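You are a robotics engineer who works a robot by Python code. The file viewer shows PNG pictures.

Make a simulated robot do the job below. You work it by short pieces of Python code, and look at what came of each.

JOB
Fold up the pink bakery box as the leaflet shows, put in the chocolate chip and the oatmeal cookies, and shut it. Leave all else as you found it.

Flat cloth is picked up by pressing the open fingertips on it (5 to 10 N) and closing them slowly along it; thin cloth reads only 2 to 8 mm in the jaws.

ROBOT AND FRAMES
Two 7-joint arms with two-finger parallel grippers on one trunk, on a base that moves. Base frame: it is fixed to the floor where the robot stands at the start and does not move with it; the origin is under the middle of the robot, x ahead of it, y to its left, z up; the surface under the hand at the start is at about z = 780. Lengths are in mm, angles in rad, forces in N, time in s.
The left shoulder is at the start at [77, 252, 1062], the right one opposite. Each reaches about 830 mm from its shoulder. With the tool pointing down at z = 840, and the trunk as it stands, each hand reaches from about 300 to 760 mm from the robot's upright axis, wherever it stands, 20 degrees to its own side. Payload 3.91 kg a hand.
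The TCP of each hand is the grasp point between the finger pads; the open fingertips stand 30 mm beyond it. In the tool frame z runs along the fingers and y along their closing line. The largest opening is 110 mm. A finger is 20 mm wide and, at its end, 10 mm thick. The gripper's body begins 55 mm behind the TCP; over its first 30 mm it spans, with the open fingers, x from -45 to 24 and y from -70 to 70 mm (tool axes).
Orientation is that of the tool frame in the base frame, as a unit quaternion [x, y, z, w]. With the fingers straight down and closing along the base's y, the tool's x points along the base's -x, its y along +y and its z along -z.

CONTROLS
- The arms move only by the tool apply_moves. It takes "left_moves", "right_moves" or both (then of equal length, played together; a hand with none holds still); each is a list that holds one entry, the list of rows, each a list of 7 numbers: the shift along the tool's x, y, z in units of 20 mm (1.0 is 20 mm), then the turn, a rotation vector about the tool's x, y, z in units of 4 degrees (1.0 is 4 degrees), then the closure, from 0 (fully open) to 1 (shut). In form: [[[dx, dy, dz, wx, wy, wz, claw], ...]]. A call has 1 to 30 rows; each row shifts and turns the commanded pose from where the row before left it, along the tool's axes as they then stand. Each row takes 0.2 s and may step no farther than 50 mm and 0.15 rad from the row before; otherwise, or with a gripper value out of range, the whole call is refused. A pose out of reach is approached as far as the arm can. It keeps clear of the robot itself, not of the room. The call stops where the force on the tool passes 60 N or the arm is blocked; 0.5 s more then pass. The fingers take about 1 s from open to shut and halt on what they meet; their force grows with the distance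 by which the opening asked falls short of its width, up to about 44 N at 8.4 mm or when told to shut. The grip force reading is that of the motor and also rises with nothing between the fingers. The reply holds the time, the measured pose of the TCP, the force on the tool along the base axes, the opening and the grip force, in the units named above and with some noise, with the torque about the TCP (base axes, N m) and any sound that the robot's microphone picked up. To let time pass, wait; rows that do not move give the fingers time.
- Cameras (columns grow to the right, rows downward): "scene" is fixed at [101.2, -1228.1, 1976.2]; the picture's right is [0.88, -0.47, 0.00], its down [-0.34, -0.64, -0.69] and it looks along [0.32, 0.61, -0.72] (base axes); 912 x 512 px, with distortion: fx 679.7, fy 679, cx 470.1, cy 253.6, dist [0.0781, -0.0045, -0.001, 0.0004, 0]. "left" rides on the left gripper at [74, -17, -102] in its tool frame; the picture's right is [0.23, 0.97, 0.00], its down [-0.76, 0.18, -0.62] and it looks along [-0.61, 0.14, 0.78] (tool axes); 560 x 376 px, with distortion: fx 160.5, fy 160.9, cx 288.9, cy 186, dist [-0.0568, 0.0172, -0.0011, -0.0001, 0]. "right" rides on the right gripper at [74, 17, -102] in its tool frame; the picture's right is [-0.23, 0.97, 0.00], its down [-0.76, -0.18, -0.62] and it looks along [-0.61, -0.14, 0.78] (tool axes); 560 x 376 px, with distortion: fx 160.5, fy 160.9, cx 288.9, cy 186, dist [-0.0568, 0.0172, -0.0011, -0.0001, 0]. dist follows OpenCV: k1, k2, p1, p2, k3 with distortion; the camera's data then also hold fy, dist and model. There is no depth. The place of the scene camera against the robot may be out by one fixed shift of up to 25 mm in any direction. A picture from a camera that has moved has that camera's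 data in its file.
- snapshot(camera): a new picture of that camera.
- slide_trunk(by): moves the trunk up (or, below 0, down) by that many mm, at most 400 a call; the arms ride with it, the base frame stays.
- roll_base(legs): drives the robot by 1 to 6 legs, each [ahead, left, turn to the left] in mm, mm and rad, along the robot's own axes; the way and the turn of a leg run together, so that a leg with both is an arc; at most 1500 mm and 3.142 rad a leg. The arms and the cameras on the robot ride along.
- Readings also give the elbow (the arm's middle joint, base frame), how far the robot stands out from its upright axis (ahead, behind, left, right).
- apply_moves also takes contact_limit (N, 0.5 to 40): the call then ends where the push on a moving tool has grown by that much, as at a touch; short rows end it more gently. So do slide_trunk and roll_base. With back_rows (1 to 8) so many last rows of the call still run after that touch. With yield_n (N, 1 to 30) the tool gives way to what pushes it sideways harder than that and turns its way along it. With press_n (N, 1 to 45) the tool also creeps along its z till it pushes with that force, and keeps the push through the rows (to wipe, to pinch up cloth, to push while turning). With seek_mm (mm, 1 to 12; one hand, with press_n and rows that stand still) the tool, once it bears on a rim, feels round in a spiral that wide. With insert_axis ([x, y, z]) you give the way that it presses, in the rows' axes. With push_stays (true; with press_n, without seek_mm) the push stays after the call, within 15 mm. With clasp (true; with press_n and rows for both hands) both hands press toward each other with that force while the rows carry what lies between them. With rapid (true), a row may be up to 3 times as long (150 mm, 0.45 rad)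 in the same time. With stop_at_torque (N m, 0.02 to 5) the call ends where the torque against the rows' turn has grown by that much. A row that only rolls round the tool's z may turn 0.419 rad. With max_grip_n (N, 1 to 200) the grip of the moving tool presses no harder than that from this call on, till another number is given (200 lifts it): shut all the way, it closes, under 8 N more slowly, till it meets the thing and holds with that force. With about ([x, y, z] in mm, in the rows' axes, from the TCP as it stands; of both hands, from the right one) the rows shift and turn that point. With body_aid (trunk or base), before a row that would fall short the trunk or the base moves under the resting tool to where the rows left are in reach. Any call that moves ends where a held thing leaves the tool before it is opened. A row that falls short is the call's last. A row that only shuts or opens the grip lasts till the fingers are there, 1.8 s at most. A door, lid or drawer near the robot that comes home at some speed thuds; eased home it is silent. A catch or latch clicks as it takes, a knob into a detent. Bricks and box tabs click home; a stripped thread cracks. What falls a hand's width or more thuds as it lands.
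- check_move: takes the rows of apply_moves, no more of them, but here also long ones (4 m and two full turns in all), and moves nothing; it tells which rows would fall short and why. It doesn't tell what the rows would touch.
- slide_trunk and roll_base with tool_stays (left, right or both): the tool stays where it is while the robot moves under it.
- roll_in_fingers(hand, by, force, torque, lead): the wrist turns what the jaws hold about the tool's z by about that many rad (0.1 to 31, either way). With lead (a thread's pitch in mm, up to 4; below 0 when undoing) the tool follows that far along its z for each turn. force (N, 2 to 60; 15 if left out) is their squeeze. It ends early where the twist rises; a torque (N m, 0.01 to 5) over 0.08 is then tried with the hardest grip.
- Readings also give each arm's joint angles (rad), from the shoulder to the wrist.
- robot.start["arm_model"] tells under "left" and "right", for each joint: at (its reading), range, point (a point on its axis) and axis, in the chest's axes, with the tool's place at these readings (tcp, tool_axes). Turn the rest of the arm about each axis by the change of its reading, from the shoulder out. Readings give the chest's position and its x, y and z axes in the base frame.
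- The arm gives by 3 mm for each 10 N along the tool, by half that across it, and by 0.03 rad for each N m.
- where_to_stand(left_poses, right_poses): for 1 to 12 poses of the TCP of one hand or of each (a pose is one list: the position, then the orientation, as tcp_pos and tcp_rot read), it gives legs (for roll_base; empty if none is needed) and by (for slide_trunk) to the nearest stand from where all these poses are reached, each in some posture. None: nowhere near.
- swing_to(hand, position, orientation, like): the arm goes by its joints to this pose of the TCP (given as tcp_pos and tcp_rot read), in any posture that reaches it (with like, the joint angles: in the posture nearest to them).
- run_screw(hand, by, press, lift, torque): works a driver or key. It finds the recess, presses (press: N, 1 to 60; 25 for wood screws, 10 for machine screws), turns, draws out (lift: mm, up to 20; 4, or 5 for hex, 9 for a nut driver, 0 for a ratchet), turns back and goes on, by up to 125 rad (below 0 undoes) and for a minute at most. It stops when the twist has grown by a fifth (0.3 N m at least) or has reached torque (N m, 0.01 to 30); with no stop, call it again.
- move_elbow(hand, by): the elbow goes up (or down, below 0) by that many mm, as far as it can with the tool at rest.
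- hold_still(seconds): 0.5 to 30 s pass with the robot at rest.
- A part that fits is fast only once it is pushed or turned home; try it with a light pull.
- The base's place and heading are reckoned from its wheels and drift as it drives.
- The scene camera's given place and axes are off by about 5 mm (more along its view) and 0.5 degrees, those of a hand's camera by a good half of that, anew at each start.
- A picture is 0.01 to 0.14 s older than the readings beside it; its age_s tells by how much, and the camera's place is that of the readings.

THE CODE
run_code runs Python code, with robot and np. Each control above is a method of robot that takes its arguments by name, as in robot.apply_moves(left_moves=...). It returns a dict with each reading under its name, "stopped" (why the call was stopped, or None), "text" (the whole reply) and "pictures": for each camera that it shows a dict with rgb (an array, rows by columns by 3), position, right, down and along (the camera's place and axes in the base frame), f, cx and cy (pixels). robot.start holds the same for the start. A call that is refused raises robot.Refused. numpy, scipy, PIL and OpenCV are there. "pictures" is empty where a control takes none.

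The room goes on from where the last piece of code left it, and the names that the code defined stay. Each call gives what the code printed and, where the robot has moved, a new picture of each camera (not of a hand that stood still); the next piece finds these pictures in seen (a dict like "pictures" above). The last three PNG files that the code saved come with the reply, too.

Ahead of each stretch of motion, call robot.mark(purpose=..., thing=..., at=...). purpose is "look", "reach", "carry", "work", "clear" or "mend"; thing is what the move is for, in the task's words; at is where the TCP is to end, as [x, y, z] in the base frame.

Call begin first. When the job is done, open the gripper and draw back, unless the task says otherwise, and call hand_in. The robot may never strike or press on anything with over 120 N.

Request:
begin()

```text
The code runs in /workdir/runs/start0.
clock: 0.0
left_tcp_pos: [431.9, -21.0, 1004.5]
left_tcp_rot: [0.0, 1.0, 0.0, 0.001]
left_force: [0.6, 0.8, 0.1]
left_ft_torque: [-0.02, 0.0, 0.01]
left_gripper_width: 109.7
left_grasp_force: 0.1
left_joint angles: [2.1, 0.098, -1.129, 1.705, 1.595, -2.011, 1.606]
left_elbow: [408.6, 256.4, 1065.5]
right_tcp_pos: [365.5, -492.7, 1013.1]
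right_tcp_rot: [0.001, 1.0, 0.0, 0.0]
right_force: [-0.5, -0.2, -0.8]
right_ft_torque: [0.01, -0.03, 0.04]
right_gripper_width: 110.0
right_grasp_force: 0.0
right_joint angles: [0.272, 1.559, 0.752, 1.984, 1.756, -1.997, 0.447]
right_elbow: [104.0, -585.3, 1070.8]
trunk travel left (down, up): [-325.0, 190.0]
robot x, y, heading: [-1.6, -1.1, 0.002]
stands out: [491.0, 312.0, 322.0, 648.0]
chest position: [60.0, -0.1, 1072.7]
chest axes: [[0.8455, 0.0, -0.534], [0.0, 1.0, 0.0], [0.534, 0.0, 0.8455]]
at 0 s; pictures: scene, right, left
```

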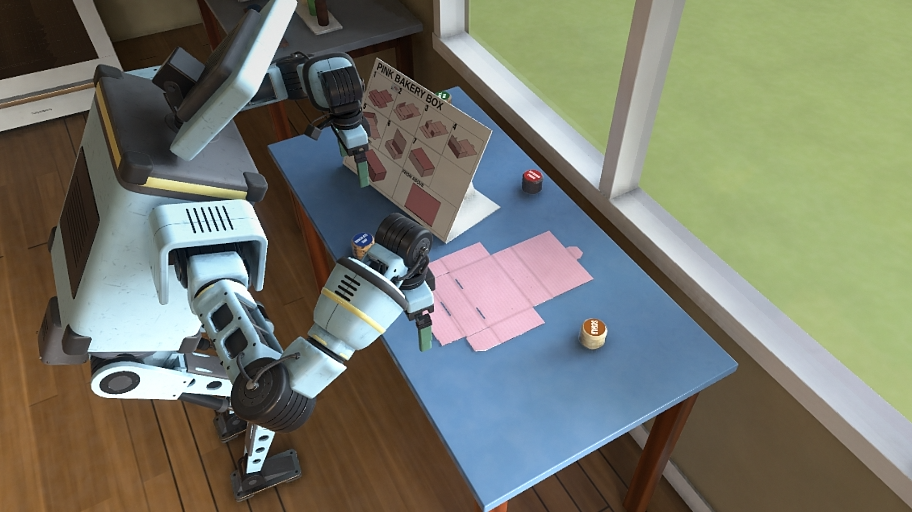

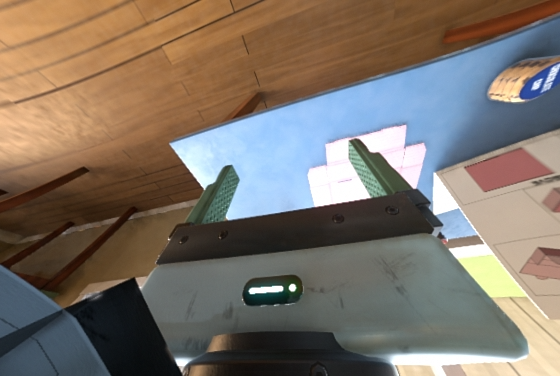

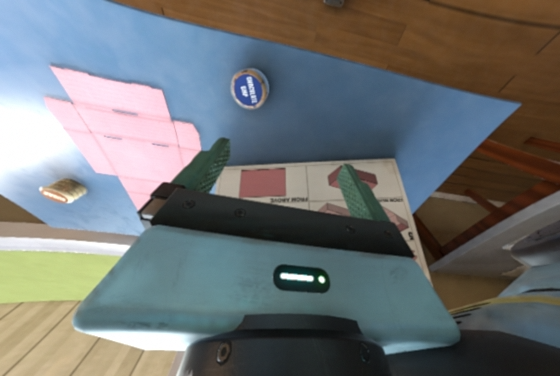

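```python
from PIL import Image
import cv2
print(robot.start.keys())
P=robot.start['pictures']
for k,v in P.items():
    print(k,{a:(b if a!='rgb' else b.shape) for a,b in v.items()})
print(robot.start['arm_model'])
def crop(img,x0,y0,x1,y1,s,name):
    im=Image.fromarray(img[y0:y1,x0:x1]).resize((int((x1-x0)*s),int((y1-y0)*s)),Image.LANCZOS); im.save(name)
sc=P['scene']['rgb']
crop(sc,330,45,510,250,5,'a.png')
crop(sc,410,215,630,365,5,'b.png')
```

```text
dict_keys(['stopped', 'text', 'clock', 'left_tcp_pos', 'left_tcp_rot', 'left_force', 'left_ft_torque', 'left_gripper_width', 'left_grasp_force', 'left_joint angles', 'left_elbow', 'right_tcp_pos', 'right_tcp_rot', 'right_force', 'right_ft_torque', 'right_gripper_width', 'right_grasp_force', 'right_joint angles', 'right_elbow', 'trunk travel left (down, up)', 'robot x, y, heading', 'stands out', 'chest position', 'chest axes', 'pictures', 'arm_model'])
scene {'position': array([  101.2, -1228.1,  1976.2]), 'right': array([ 0.8834, -0.4686,  0.    ]), 'down': array([-0.3394, -0.6398, -0.6895]), 'along': array([ 0.3231,  0.6092, -0.7242]), 'f': 679.7, 'cx': 470.1, 'cy': 253.6, 'fy': 679.0, 'dist': array([ 0.0781, -0.0045, -0.001 ,  0.0004,  0.    ]), 'model': 'radial', 'age_s': 0.038, 'rgb': (512, 912, 3)}
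right {'position': array([ 291.9, -476.2, 1116.3]), 'right': array([ 2.279e-01,  9.736e-01, -3.000e-04]), 'down': array([ 0.7613, -0.1779,  0.6235]), 'along': array([ 0.607 , -0.1424, -0.7818]), 'f': 160.5, 'cx': 288.9, 'cy': 186.0, 'fy': 160.9, 'dist': array([-0.0568,  0.0172, -0.0011, -0.0001,  0.    ]), 'model': 'radial', 'age_s': 0.054, 'rgb': (376, 560, 3)}
left {'position': array([ 357.8,  -39.1, 1105.9]), 'right': array([-2.267e-01,  9.739e-01,  9.000e-04]), 'down': array([0.7612, 0.1765, 0.6241]), 'along': array([ 0.6077,  0.1422, -0.7814]), 'f': 160.5, 'cx': 288.9, 'cy': 186.0, 'fy': 160.9, 'dist': array([-0.0568,  0.0172, -0.0011, -0.0001,  0.    ]), 'model': 'radial', 'age_s': 0.039, 'rgb': (376, 560, 3)}
{'left': {'at': [2.09928, 0.09756, -1.12888, 1.70466, 1.59541, -2.0101, 1.60483], 'range': [[-1.15192, 2.96706], [-0.40143, 2.56563], [-2.56563, 2.56563], [0.03491, 2.51327], [-2.86234, 2.86234], [-2.00713, 2.00713], [-3.00197, 3.00197]], 'point': [[20.0, 182.0, 0.0], [20.0, 252.0, 0.0], [105.8, 261.7, 50.1], [301.8, 257.4, 179.4], [302.0, 167.8, 229.7], [249.1, -21.2, 301.4], [278.5, -21.2, 254.9]], 'axis': [[0.0, -1.0, 0.0], [-0.5042, 0.0, 0.8636], [-0.8595, -0.0974, -0.5018], [0.4917, -0.4257, -0.7596], [0.2531, 0.9046, -0.3431], [-0.845, 0.034, -0.5336], [-0.5339, 0.0, 0.8455]], 'slides': [False, False, False, False, False, False, False], 'tcp': [350.5, -21.2, 140.7], 'tool_axes': [[-0.8455, -0.0001, -0.5339], [-0.0001, 1.0, 0.0], [0.5339, 0.0, -0.8455]]}, 'right': {'at': [0.27297, 1.55788, 0.75294, 1.98392, 1.7558, -1.99718, 0.4475], 'range': [[-1.15192, 2.96706], [-0.40143, 2.56563], [-2.56563, 2.56563], [0.03491, 2.51327], [-2.86234, 2.86234], [-2.00713, 2.00713], [-3.00197, 3.00197]], 'point': [[20.0, -182.0, 0.0], [20.0, -252.0, 0.0], [20.4, -351.8,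 -1.2], [36.7, -585.0, 21.5], [89.6, -574.0, 108.9], [188.5, -491.8, 273.6], [217.9, -491.8, 227.1]], 'axis': [[0.0, -1.0, 0.0], [-0.963, 0.0, -0.2696], [0.0035, -0.9999, -0.0125], [-0.8551, -0.0095, 0.5183], [0.4734, 0.3933, 0.7882], [0.365, -0.9019, 0.2309], [0.5341, -0.0003, -0.8454]], 'slides': [False, False, False, False, False, False, False], 'tcp': [290.0, -491.8, 112.9], 'tool_axes': [[-0.8454, 0.0009, -0.5341], [0.0009, 1.0, 0.0003], [0.5341, -0.0003, -0.8454]]}}
at 0 s; pictures: a.png, b.png
```

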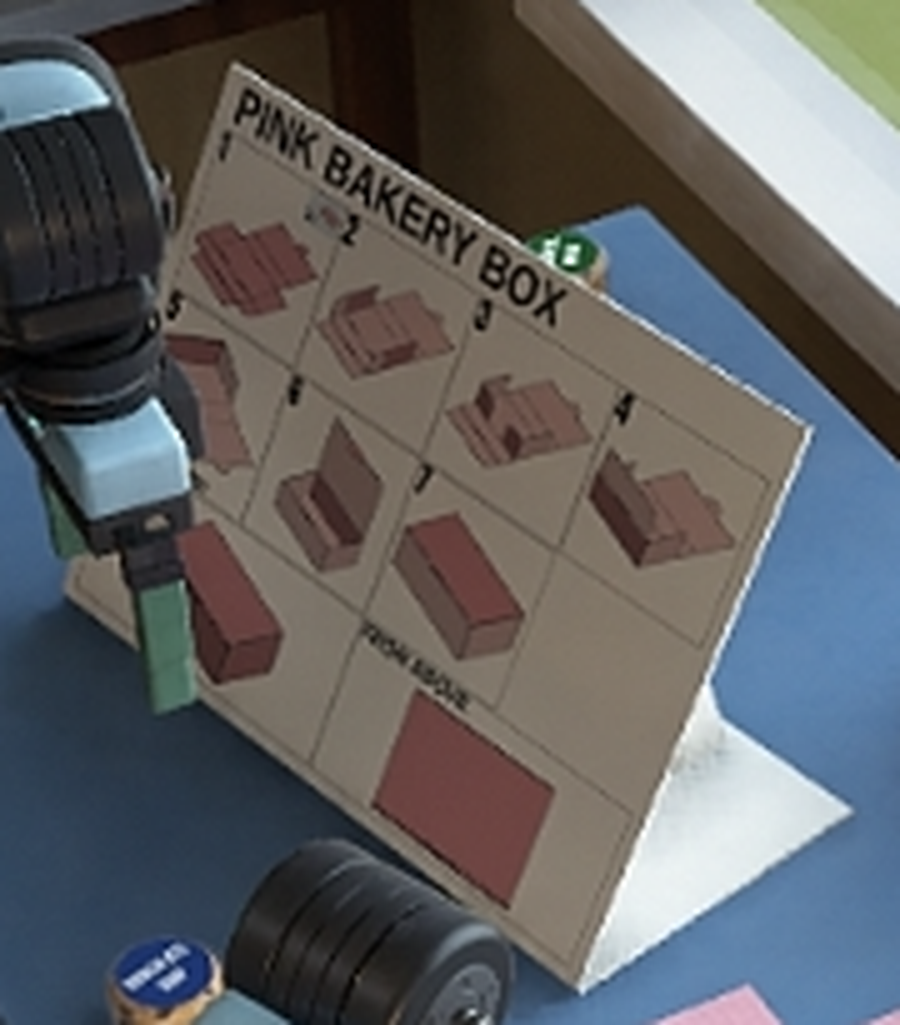

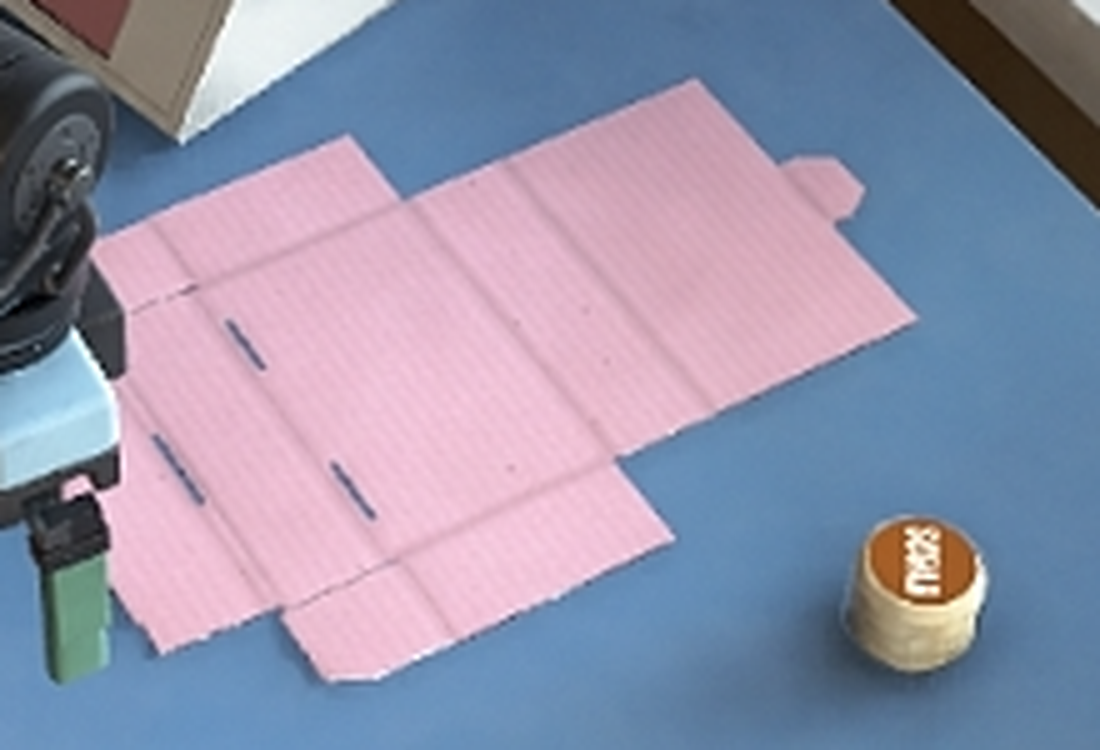

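```python
from scipy.spatial.transform import Rotation as Rot
def Kof(c): return np.array([[c['f'],0,c['cx']],[0,c.get('fy',c['f']),c['cy']],[0,0,1.]])
def Rof(c): return np.array([c['right'],c['down'],c['along']])
def proj(c,pts):
    pts=np.asarray(pts,float); sh=pts.shape[:-1]
    q=(pts.reshape(-1,3)-c['position'])@Rof(c).T
    z=np.where(q[:,2]>1e-3,q[:,2],1e-3)
    x=q[:,0]/z;y=q[:,1]/z
    k1,k2,p1,p2,k3=c['dist'];r2=x*x+y*y
    rad=1+k1*r2+k2*r2**2+k3*r2**3
    xd=x*rad+2*p1*x*y+p2*(r2+2*x*x); yd=y*rad+p1*(r2+2*y*y)+2*p2*x*y
    u=np.stack([c['f']*xd+c['cx'],c['fy']*yd+c['cy']],-1)
    u[q[:,2]<=1e-3]=-1e4
    return u.reshape(sh+(2,))
def ray(c,uv):
    p=cv2.undistortPointsIter(np.array(uv,float).reshape(-1,1,2),Kof(c),np.array(c['dist']),None,None,(3,100,1e-9)).reshape(-1,2)
    d=np.c_[p,np.ones(len(p))]@Rof(c)
    return d/np.linalg.norm(d,axis=1)[:,None]
def onz(c,uv,z=780):
    d=ray(c,uv); t=(z-c['position'][2])/d[:,2]
    return c['position']+d*t[:,None]
def avg(cam,n=8):
    ims=[]
    for i in range(n):
        r=robot.snapshot(camera=cam); c=r['pictures'][cam]; ims.append(c['rgb'].astype(float))
    c=dict(c); c['rgb']=np.clip(np.mean(ims,0),0,255).astype(np.uint8); return c
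def ortho(c,x0,x1,y0,y1,z=780,s=2,name=None,grid=50):
    # picture: up = +x, left = +y
    xs=np.arange(x1,x0,-1/s); ys=np.arange(y1,y0,-1/s)
    X,Y=np.meshgrid(xs,ys,indexing='ij')
    u=proj(c,np.stack([X,Y,np.full_like(X,z)],-1)).astype(np.float32)
    im=cv2.remap(c['rgb'],u[...,0],u[...,1],cv2.INTER_CUBIC)
    if grid:
        for x in range(int(np.ceil(x0/grid)*grid),int(x1),grid):
            r=int((x1-x)*s); cv2.line(im,(0,r),(12,r),(255,255,0),1); cv2.putText(im,str(x),(14,r+4),0,0.4,(255,255,0),1)
            for y in range(int(np.ceil(y0/grid)*grid),int(y1),grid):
                cv2.drawMarker(im,(int((y1-y)*s),r),(0,0,0),cv2.MARKER_CROSS,5,1)
        for y in range(int(np.ceil(y0/grid)*grid),int(y1),grid):
            q=int((y1-y)*s); cv2.line(im,(q,0),(q,12),(255,255,0),1); cv2.putText(im,str(y),(q-15,24),0,0.4,(255,255,0),1)
    if name: Image.fromarray(im).save(name)
    return im
S0=avg('scene',12); L0=avg('left',8); R0=avg('right',8)
ortho(S0,350,900,-560,-60,name='a.png')
ortho(L0,350,900,-560,-60,name='b.png')
ortho(R0,350,900,-560,-60,name='c.png')
print(robot.snapshot(camera='scene')['text'])
```

```text
taken
at 0 s; pictures: a.png, b.png, c.png
```

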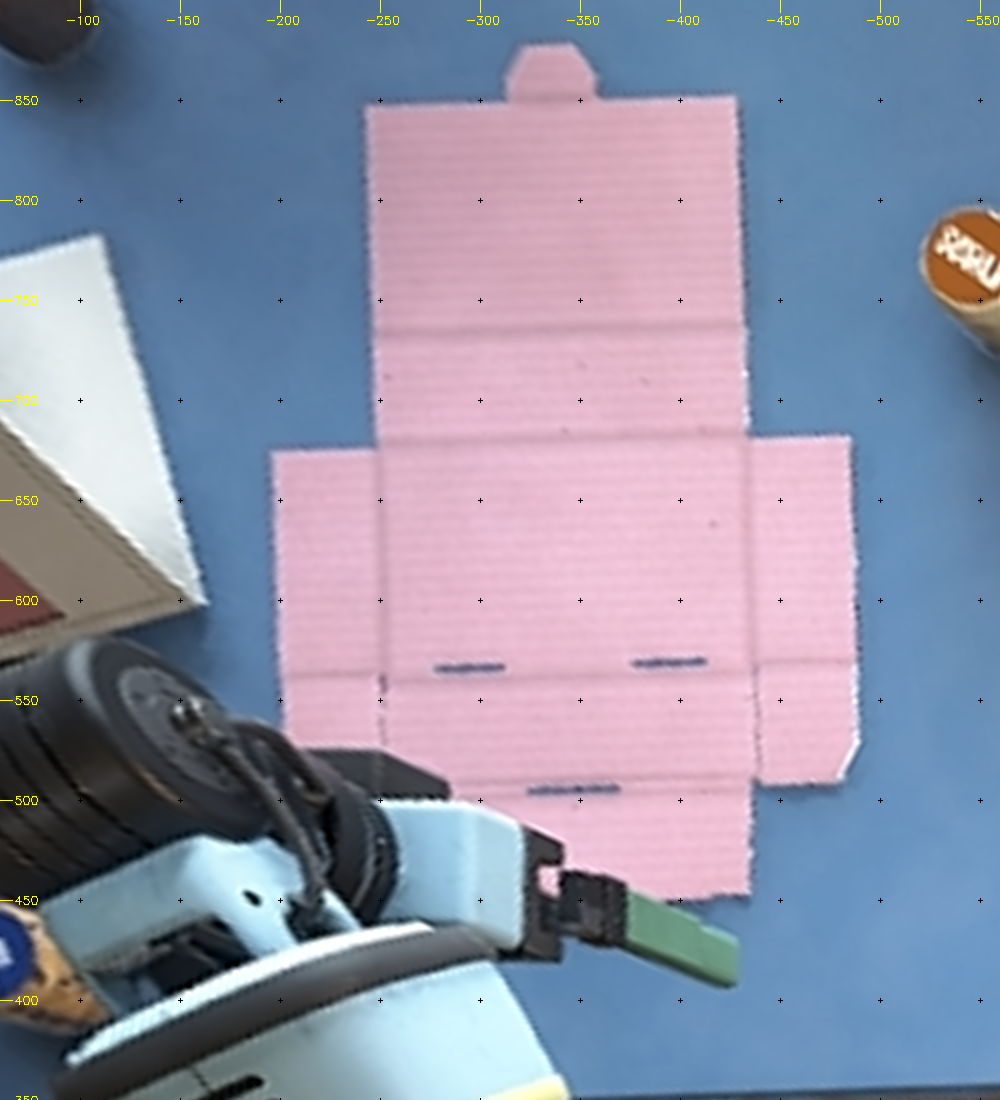

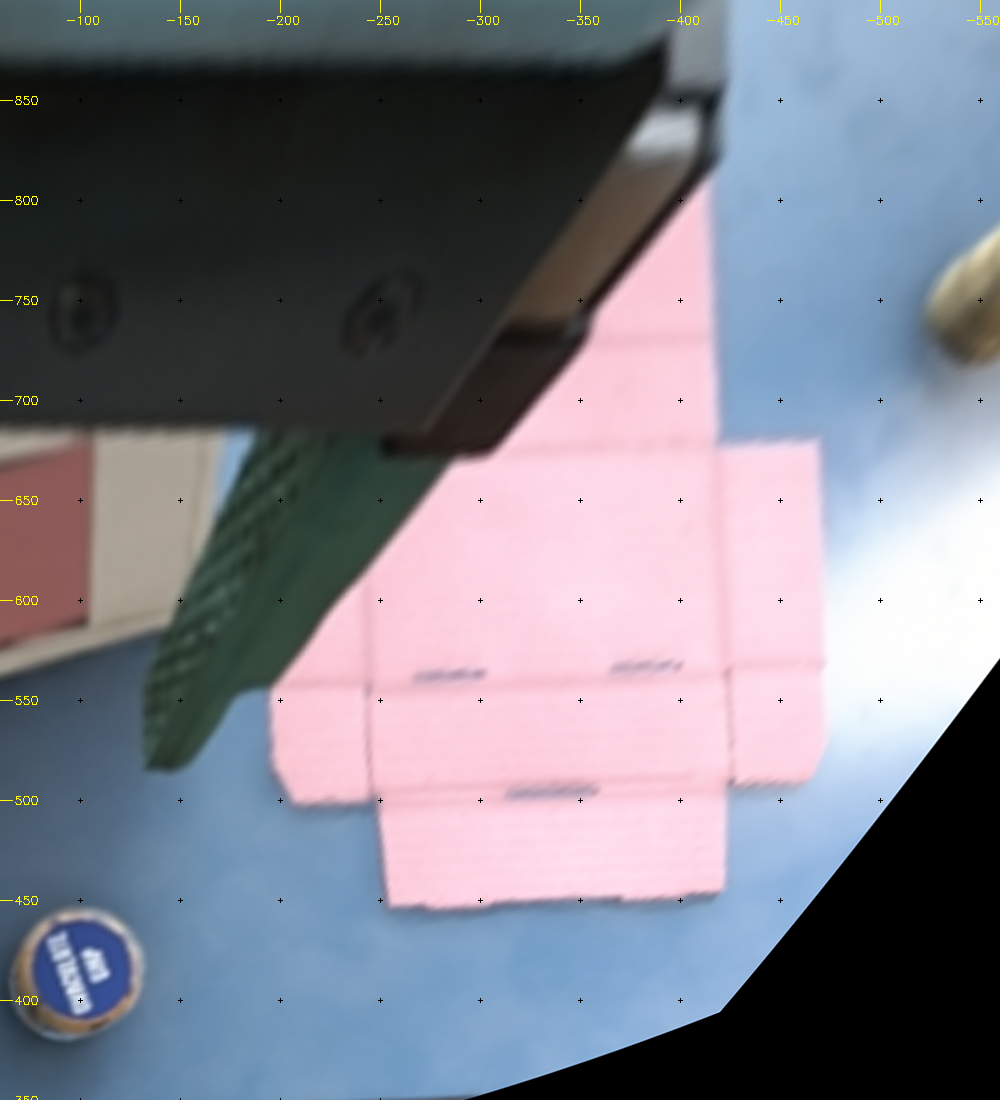

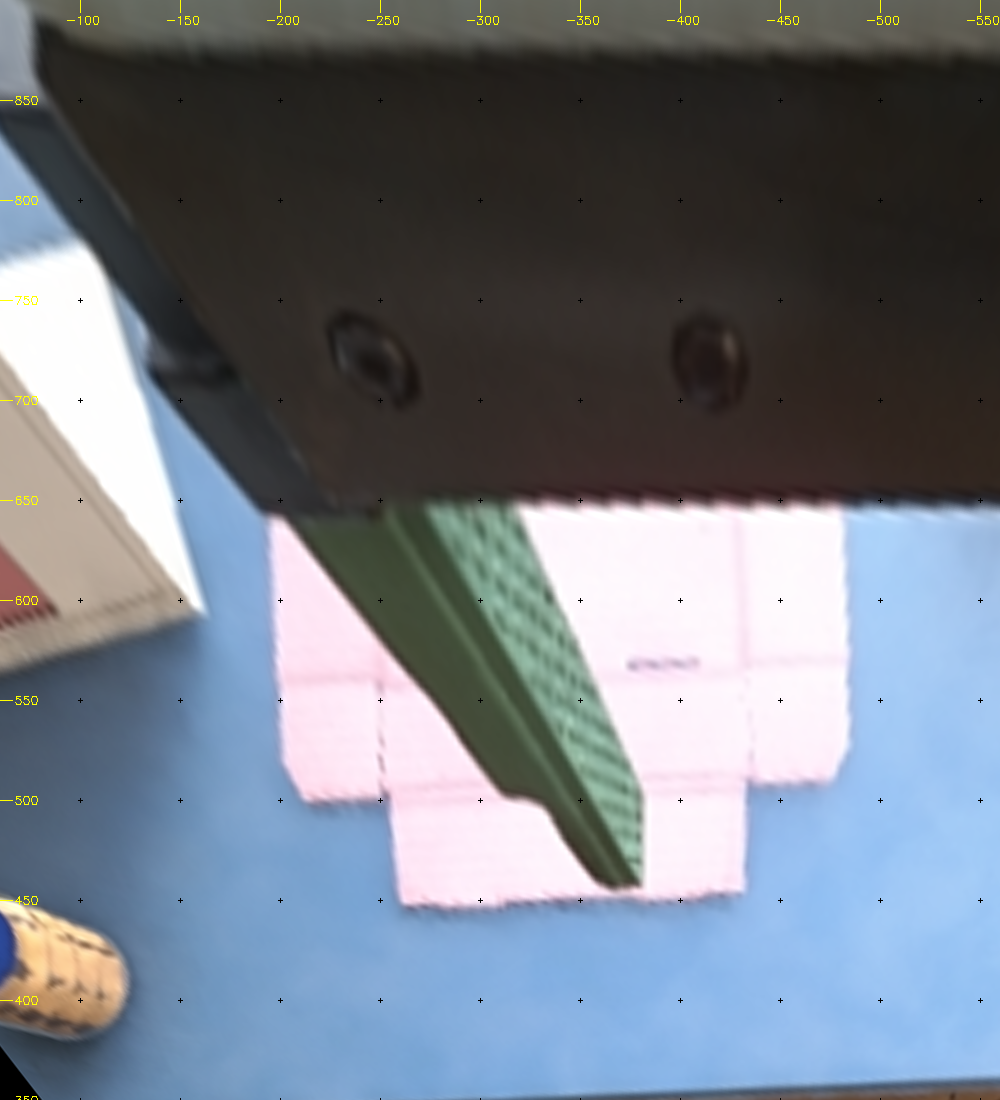

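```python
S0=avg('scene',30)
sc=S0['rgb']
src=np.array([[330+237/5,45+63/5],[330+812/5,45+430/5],[330+582/5,45+993/5],[330+62/5,45+592/5]],np.float32)-0.4
dst=np.array([[0,0],[1300,0],[1300,1100],[0,1100]],np.float32)
H=cv2.getPerspectiveTransform(src,dst)
w=cv2.warpPerspective(sc,H,(1300,1100),flags=cv2.INTER_LANCZOS4)
w=np.clip((w.astype(float)-30)*1.9,0,255).astype(np.uint8)
Image.fromarray(w).save('a.png')
tiles=[]
for (u,v) in [(593,332),(532,180),(444,98),(362,243)]:
    tiles.append(np.array(Image.fromarray(sc[v-22:v+22,u-22:u+22]).resize((440,440),Image.LANCZOS)))
Image.fromarray(np.vstack([np.hstack(tiles[:2]),np.hstack(tiles[2:])])).save('b.png')
ortho(S0,300,1050,-850,500,s=1,name='c.png',grid=100)
```

```text
at 0 s; pictures: a.png, b.png, c.png
```

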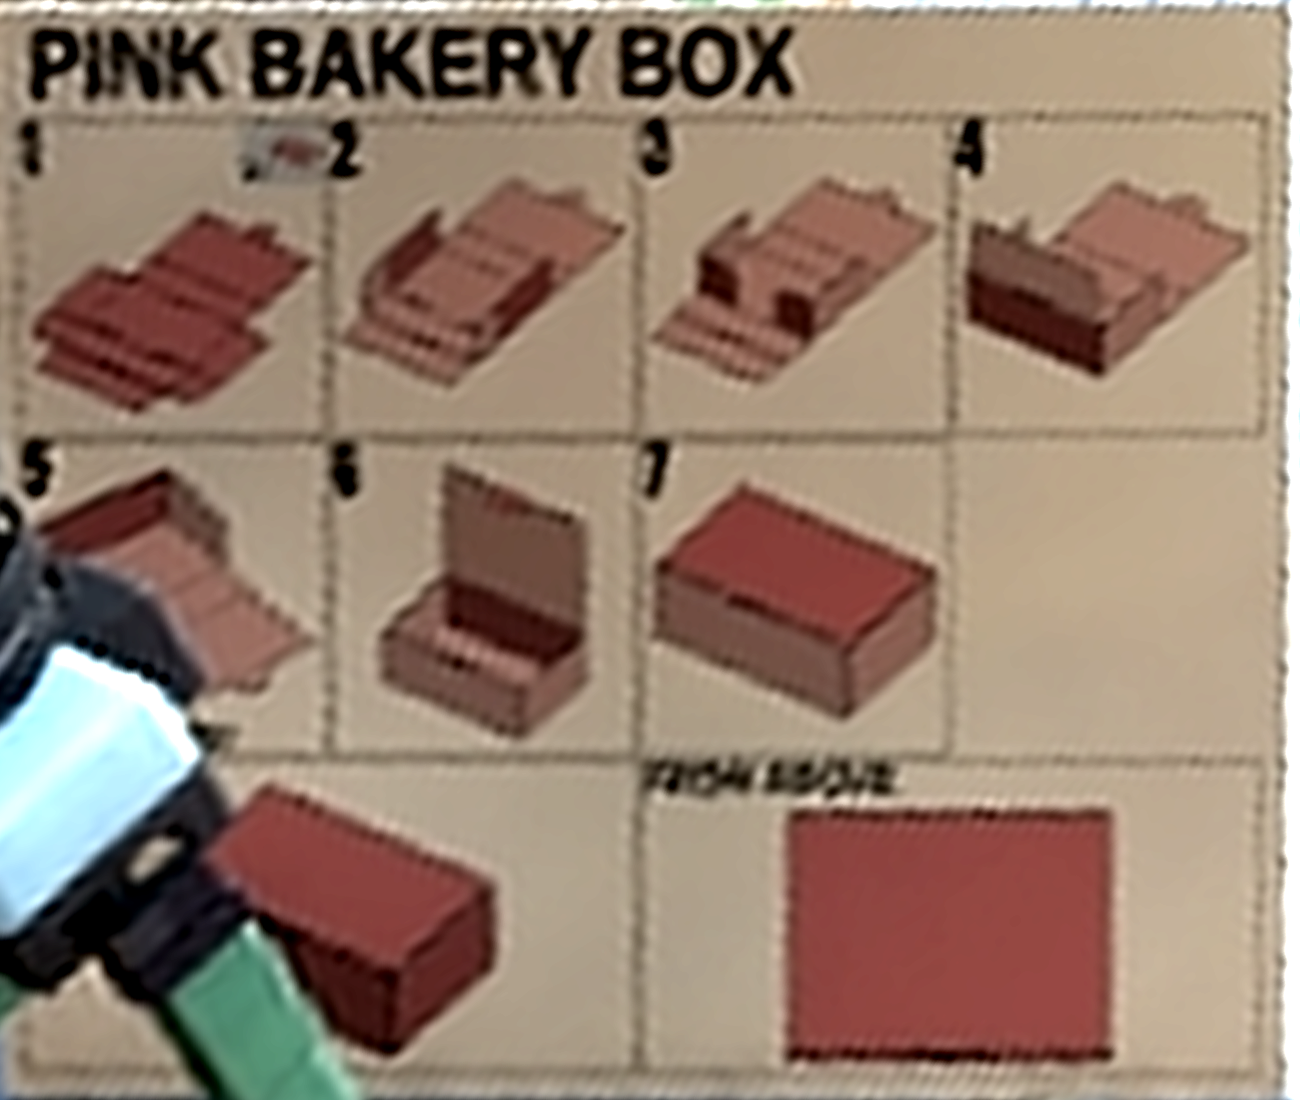

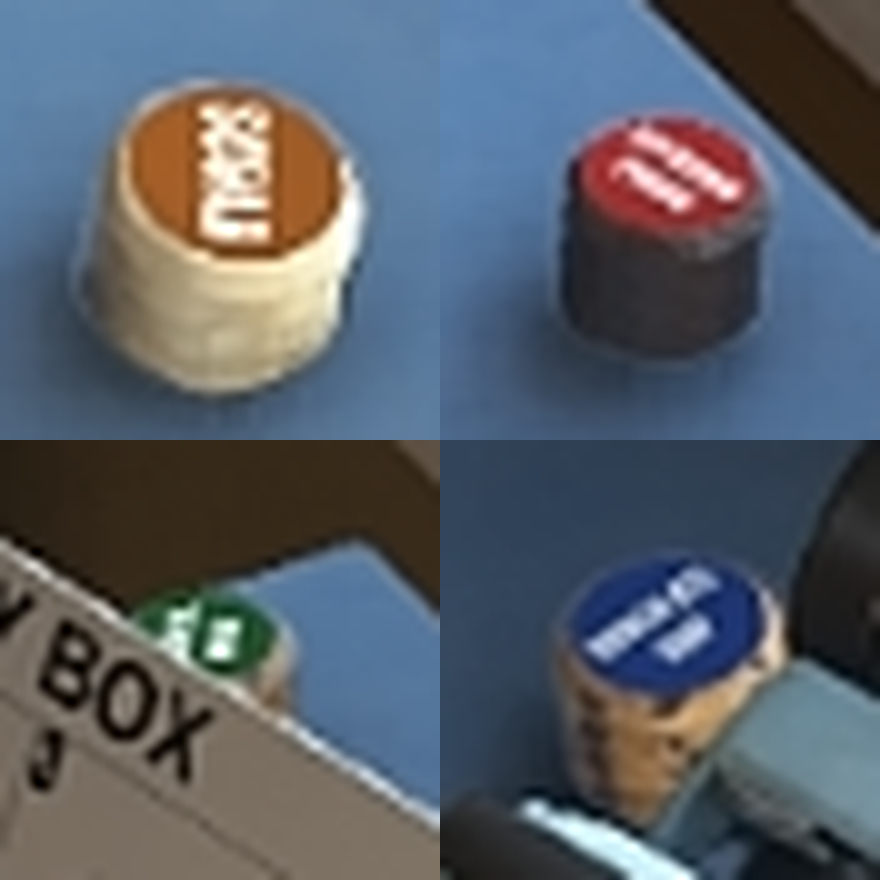

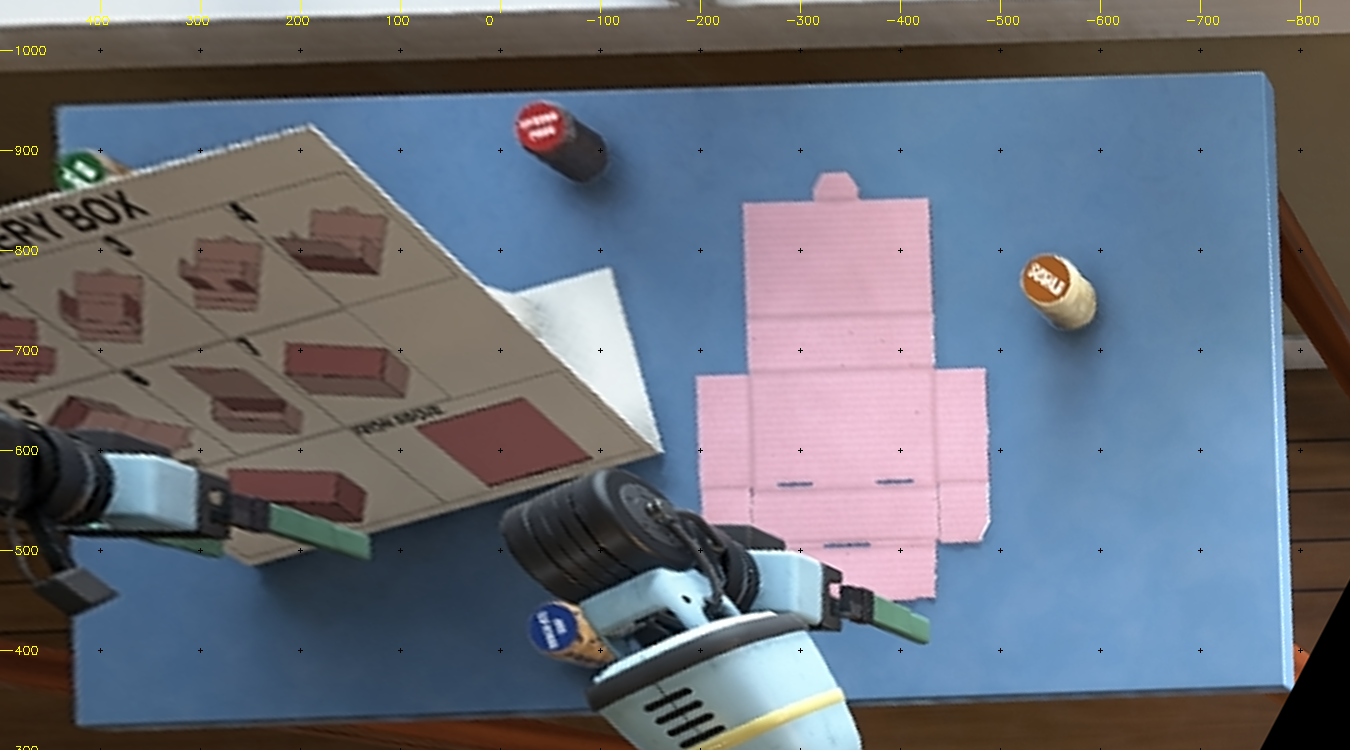

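```python
from scipy.optimize import least_squares
from scipy.spatial.transform import Slerp
import time
AM=robot.start['arm_model']
ST=dict(robot.start)
def upd(r,show=True):
    for k,v in r.items():
        if k not in('pictures',): ST[k]=v
    if show: print(r['text'])
    return r
def fk(hand,q,chest=None):
    m=AM[hand]; R=np.eye(3); t=np.zeros(3); pts=[]
    for i in range(7):
        a=np.array(m['axis'][i]);a=a/np.linalg.norm(a);p=np.array(m['point'][i])
        pts.append(R@p+t)
        Ri=Rot.from_rotvec(a*(q[i]-m['at'][i])).as_matrix()
        t=R@(p-Ri@p)+t; R=R@Ri
    tcp=R@np.array(m['tcp'])+t; Rt=R@np.array(m['tool_axes']).T
    cp,ca=chest if chest else (np.array(ST['chest position']),np.array(ST['chest axes']))
    return ca.T@tcp+cp, ca.T@Rt, np.array(pts)@ca+cp
def ik(hand,p,R,q0,chest=None,w=3):
    lo,hi=np.array(AM[hand]['range']).T
    q0=np.clip(q0,lo+1e-3,hi-1e-3)
    def f(q):
        a,b,_=fk(hand,q,chest)
        return np.r_[a-p,200*Rot.from_matrix(b@R.T).as_rotvec(),w*(q-q0)]
    s=least_squares(f,q0,bounds=(lo,hi)); return s.x,np.linalg.norm(s.fun[:6])
for h in('left','right'):
    print(fk(h,ST[h+'_joint angles'])[0],ST[h+'_tcp_pos'])
D=np.diag([-1.,1,-1])
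def rx(a): return Rot.from_euler('x',a,degrees=True).as_matrix()
def ry(a): return Rot.from_euler('y',a,degrees=True).as_matrix()
def rz(a): return Rot.from_euler('z',a,degrees=True).as_matrix()
np.set_printoptions(precision=2,suppress=True,linewidth=160)
RL=rz(-90)@D; RR=rz(90)@D
print(RL[:,0],RR[:,0])
ch=(np.array(ST['chest position'])+[-80,-470,0],np.array(ST['chest axes']))
def tcp_of(tip,R): return np.array(tip,float)-30*R[:,2]
for h,seq in [('left',[([630,-300,778],rx(-15)@RL),([410,-425,778],rx(-15)@RL),([343,-330,755],rx(-30)@RL),([380,-400,815],rx(-30)@RL),([335,-420,785],RL),([440,-440,778],ry(15)@RL)]),
              ('right',[([343,-610,755],rx(30)@RR),([380,-540,815],rx(30)@RR),([335,-520,785],RR),([410,-515,778],rx(15)@RR),([230,-500,755],ry(-30)@RR),([335,-480,800],RR)])]:
    q=np.array(ST[h+'_joint angles'])
    for tip,R in seq:
        q,e=ik(h,tcp_of(tip,R),R,q,ch); print(h,tip,R[:,2],q,round(e,1),fk(h,q,ch)[2][3])
crop(L0['rgb'],120,120,440,270,4,'a.png'); crop(R0['rgb'],140,120,460,270,4,'b.png'); crop(S0['rgb'],270,40,400,200,7,'c.png')
```

```text
[ 431.64021526  -20.97550543 1004.71139584] [431.9, -21.0, 1004.5]
[ 365.479163   -491.79364419 1012.99914401] [365.5, -492.7, 1013.1]
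[-0.  1.  0.] [-0. -1.  0.]
left [630, -300, 778] [ 0.   -0.26 -0.97] [ 1.95  0.17 -1.23  0.47  1.46 -1.47 -1.32] 0.8 [ 325.69 -189.21 1010.07]
left [410, -425, 778] [ 0.   -0.26 -0.97] [ 1.71  0.48 -1.26  1.8   1.31 -1.51 -0.33] 0.1 [282.53 -90.96 944.21]
left [343, -330, 755] [ 0.   -0.5  -0.87] [ 1.47  0.95 -1.16  2.12  1.44 -1.17 -0.54] 0.1 [173.24  37.56 938.86]
left [380, -400, 815] [ 0.   -0.5  -0.87] [ 1.65  0.71 -1.16  2.01  1.47 -1.31 -0.39] 0.0 [240.73 -20.95 946.65]
left [335, -420, 785] [ 0.  0. -1.] [ 1.82  0.4  -1.41  2.    1.32 -1.72 -0.02] 0.0 [ 300.53 -115.61  967.48]
left [440, -440, 778] [-0.26  0.   -0.97] [ 1.85  0.18 -1.34  1.27  1.48 -1.78 -0.49] 0.1 [ 318.37 -188.64  975.85]
right [343, -610, 755] [ 0.    0.5  -0.87] [-0.85  2.23  0.99  2.12  1.69 -0.66 -0.53] 0.1 [ 220.79 -969.44 1080.26]
right [380, -540, 815] [ 0.    0.5  -0.87] [-0.78  2.44  1.12  2.01  1.83 -0.73 -0.44] 0.0 [ 264.35 -916.57 1109.84]
right [335, -520, 785] [ 0.  0. -1.] [-1.15  2.57  1.54  2.11  1.4  -1.41 -0.03] 38.4 [ 289.09 -878.24 1018.62]
right [410, -515, 778] [ 0.    0.26 -0.97] [-1.15  2.57  1.53  1.86  1.49 -1.19 -0.29] 16.3 [ 289.03 -878.25 1018.24]
right [230, -500, 755] [ 0.5   0.   -0.87] [-1.15  2.57  1.24  2.51  0.74 -1.37  0.43] 84.3 [ 286.91 -879.62 1009.85]
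right [335, -480, 800] [ 0.  0. -1.] [-1.15  2.57  1.57  2.13  1.41 -1.34 -0.01] 67.1 [ 289.43 -878.23 1020.94]
at 0 s; pictures: a.png, b.png, c.png
```

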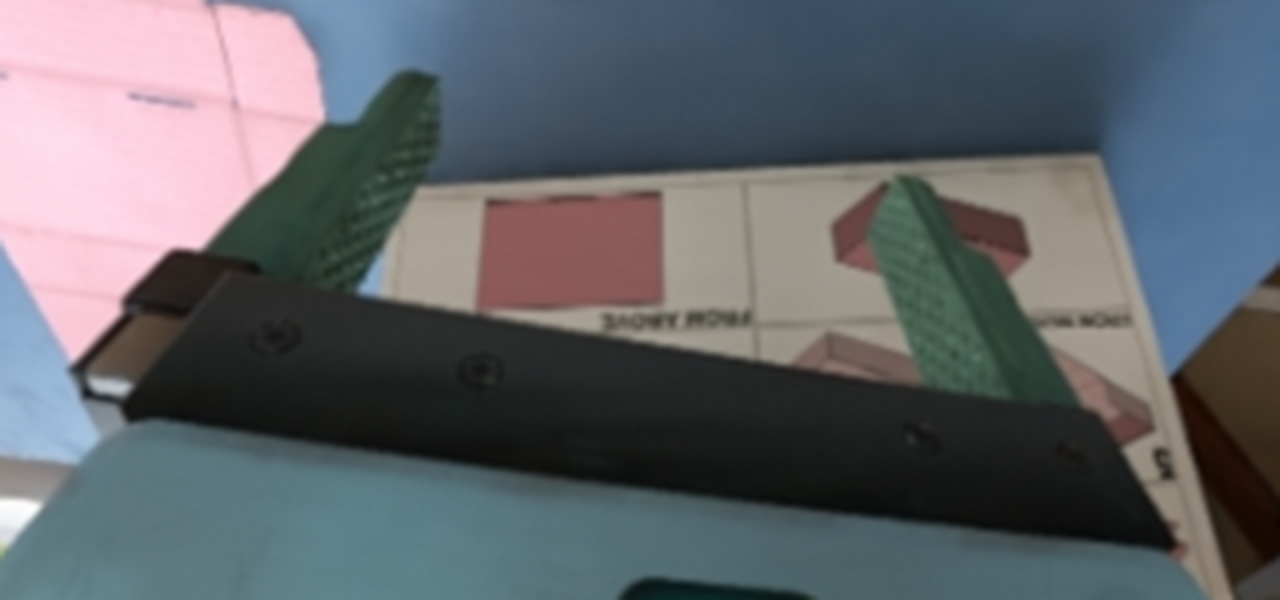

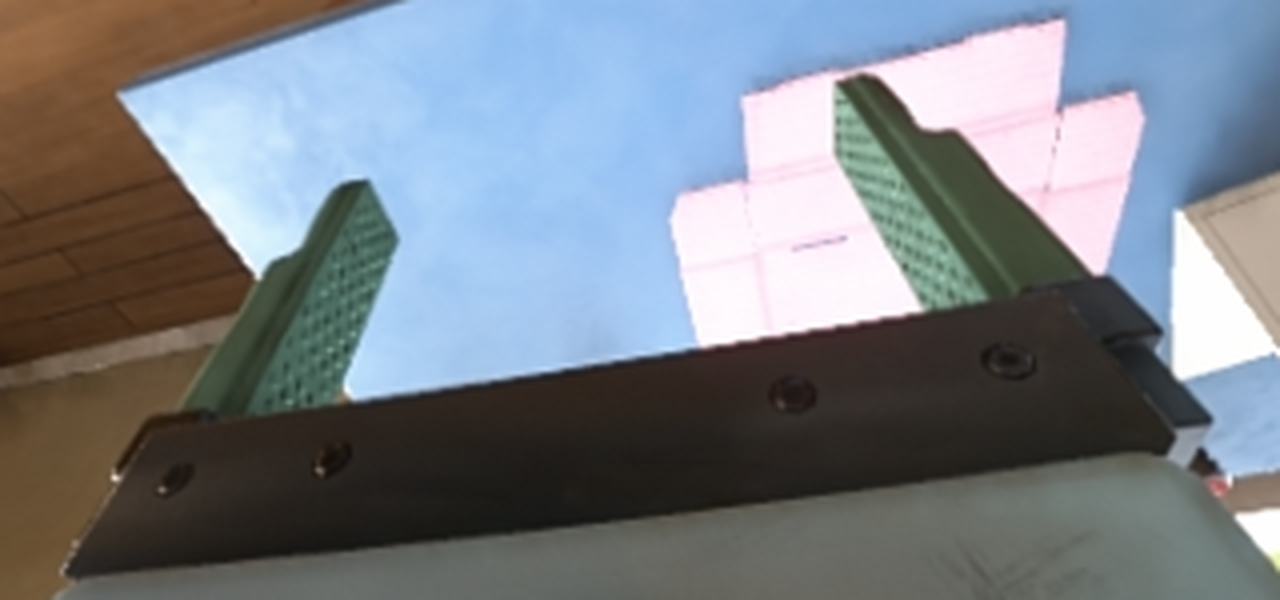

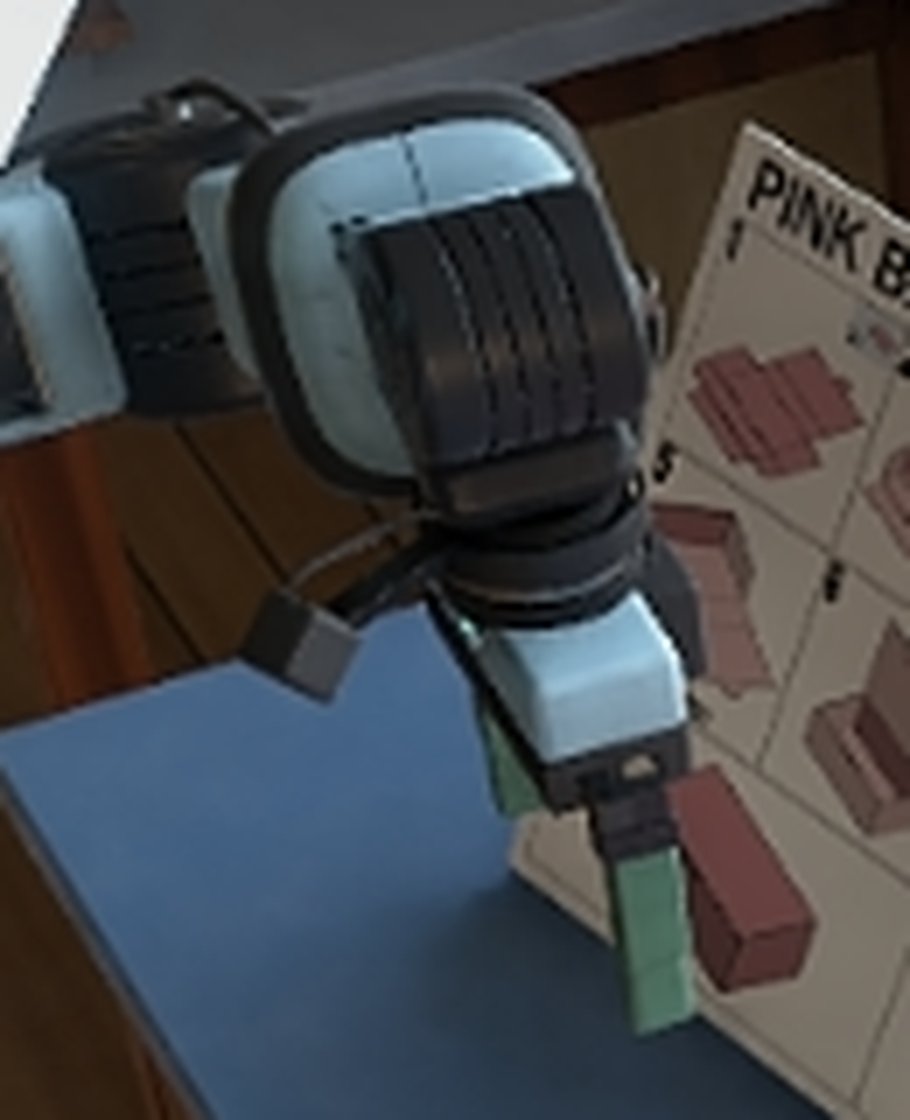

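```python
def pose(h): return np.array(ST[h+'_tcp_pos'],float), Rot.from_quat(ST[h+'_tcp_rot']).as_matrix()
def planeview(c,o,ex,ey,a0,a1,b0,b1,s,name=None,grid=10):
    # picture: right = ex, up = ey
    A,B=np.meshgrid(np.arange(a0,a1,1/s),np.arange(b1,b0,-1/s))
    u=proj(c,np.array(o)+A[...,None]*np.array(ex)+B[...,None]*np.array(ey)).astype(np.float32)
    im=cv2.remap(c['rgb'],u[...,0],u[...,1],cv2.INTER_CUBIC)
    if grid:
        for a in range(int(np.ceil(a0/grid)*grid),int(a1),grid):
            cv2.putText(im,str(a),(int((a-a0)*s)-10,12),0,0.35,(255,255,0),1)
            for b in range(int(np.ceil(b0/grid)*grid),int(b1),grid):
                cv2.drawMarker(im,(int((a-a0)*s),int((b1-b)*s)),(255,0,0),cv2.MARKER_CROSS,5,1)
        for b in range(int(np.ceil(b0/grid)*grid),int(b1),grid): cv2.putText(im,str(b),(2,int((b1-b)*s)+4),0,0.35,(255,255,0),1)
    if name: Image.fromarray(im).save(name)
    return im
p,R=pose('right')
planeview(R0,p+10*R[:,0],R[:,1],R[:,2],-100,100,-70,45,6,'a.png');
q=np.array([1.47,0.95,-1.16,2.12,1.44,-1.17,-0.54])
for tip,R in [([343,-610,755],rx(30)@RR),([380,-540,815],rx(30)@RR),([335,-520,785],RR),([410,-515,778],rx(15)@RR),([230,-500,755],ry(-30)@RR),([335,-480,800],RR)]:
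    q,e=ik('right',tcp_of(tip,R),R,q,ch); print(tip,R[:,2],q,round(e,1),fk('right',q,ch)[2][3])
```

```text
[343, -610, 755] [ 0.    0.5  -0.87] [ 1.47  0.95 -1.16  2.12  1.44 -1.17 -0.54] 0.0 [ 173.25 -977.73  938.8 ]
[380, -540, 815] [ 0.    0.5  -0.87] [ 1.65  0.71 -1.16  2.01  1.47 -1.31 -0.39] 0.0 [ 240.79 -919.15  946.6 ]
[335, -520, 785] [ 0.  0. -1.] [ 1.82  0.4  -1.41  2.    1.32 -1.72 -0.02] 0.0 [ 300.58 -824.47  967.5 ]
[410, -515, 778] [ 0.    0.26 -0.97] [ 1.75  0.49 -1.3   1.8   1.34 -1.47 -0.32] 0.0 [ 285.22 -851.88  954.03]
[230, -500, 755] [ 0.5   0.   -0.87] [ 1.73  0.17 -1.8   2.43  0.65 -2.01  0.59] 0.1 [ 300.13 -749.89  924.49]
[335, -480, 800] [ 0.  0. -1.] [ 1.76  0.26 -1.31  1.91  1.27 -1.83 -0.  ] 0.1 [ 306.09 -778.95  948.88]
at 0 s; pictures: a.png
```

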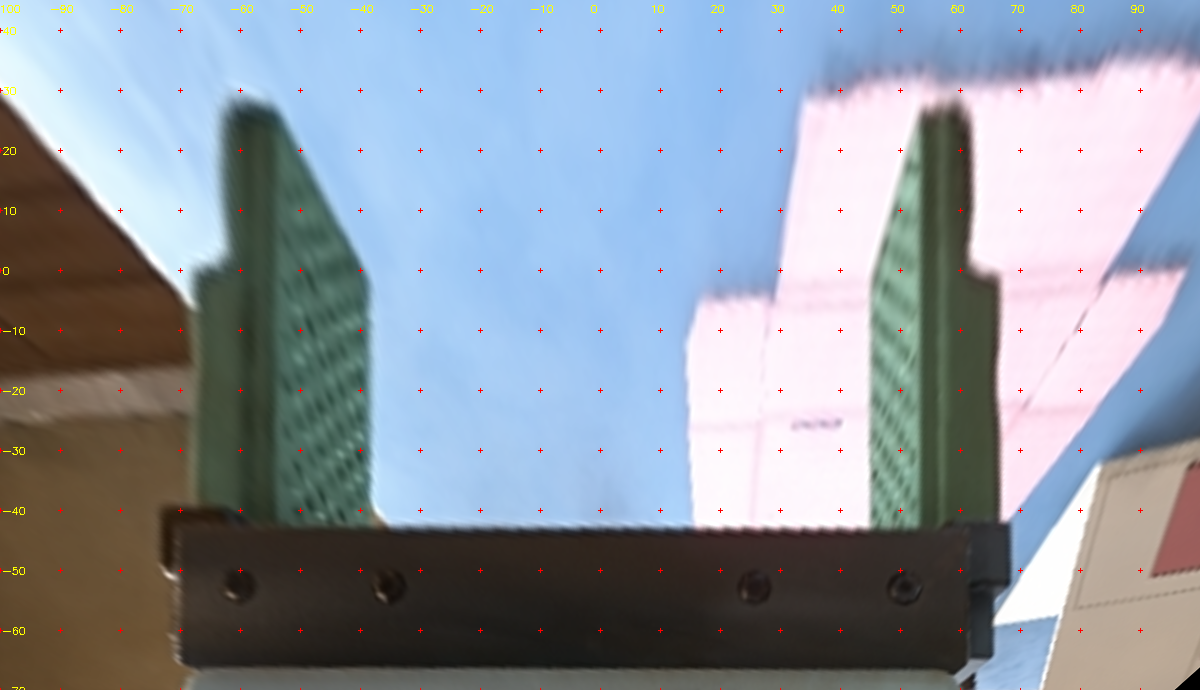

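```python
robot.mark(purpose='reach',thing='pink bakery box',at=[345,-460,1004])
r=upd(robot.roll_base(legs=[[-95,-450,0.028]]))
S1=avg('scene',8); L1=avg('left',8); R1=avg('right',6)
ortho(L1,300,850,-600,-50,z=777,name='a.png'); ortho(R1,300,850,-850,-200,z=777,name='b.png'); ortho(S1,300,900,-600,-50,z=777,name='c.png');
```

```text
clock: 4.5
left_tcp_pos: [350.1, -450.3, 1004.0]
left_tcp_rot: [-0.017, 1.0, 0.0, -0.001]
left_force: [0.0, 0.5, -0.7]
left_ft_torque: [0.0, -0.02, 0.04]
left_gripper_width: 109.7
left_grasp_force: 0.0
left_joint angles: [2.1, 0.098, -1.129, 1.705, 1.595, -2.011, 1.606]
left_elbow: [320.3, -172.9, 1061.8]
right_tcp_pos: [300.9, -921.9, 1012.6]
right_tcp_rot: [-0.016, 1.0, 0.0, 0.0]
right_force: [1.1, -0.1, -0.7]
right_ft_torque: [0.01, -0.01, -0.03]
right_gripper_width: 110.0
right_grasp_force: 0.0
right_joint angles: [0.272, 1.557, 0.752, 1.984, 1.756, -1.997, 0.447]
right_elbow: [40.9, -1022.9, 1072.9]
trunk travel left (down, up): [-325.0, 190.0]
robot x, y, heading: [-83.0, -444.9, 0.037]
stands out: [491.0, 311.0, 323.0, 648.0]
chest position: [-22.7, -440.8, 1072.1]
chest axes: [[0.8449, 0.0291, -0.5341], [-0.0347, 0.9994, -0.0004], [0.5338, 0.0188, 0.8454]]
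at 5 s; pictures: scene, right, left, a.png, b.png, c.png
```

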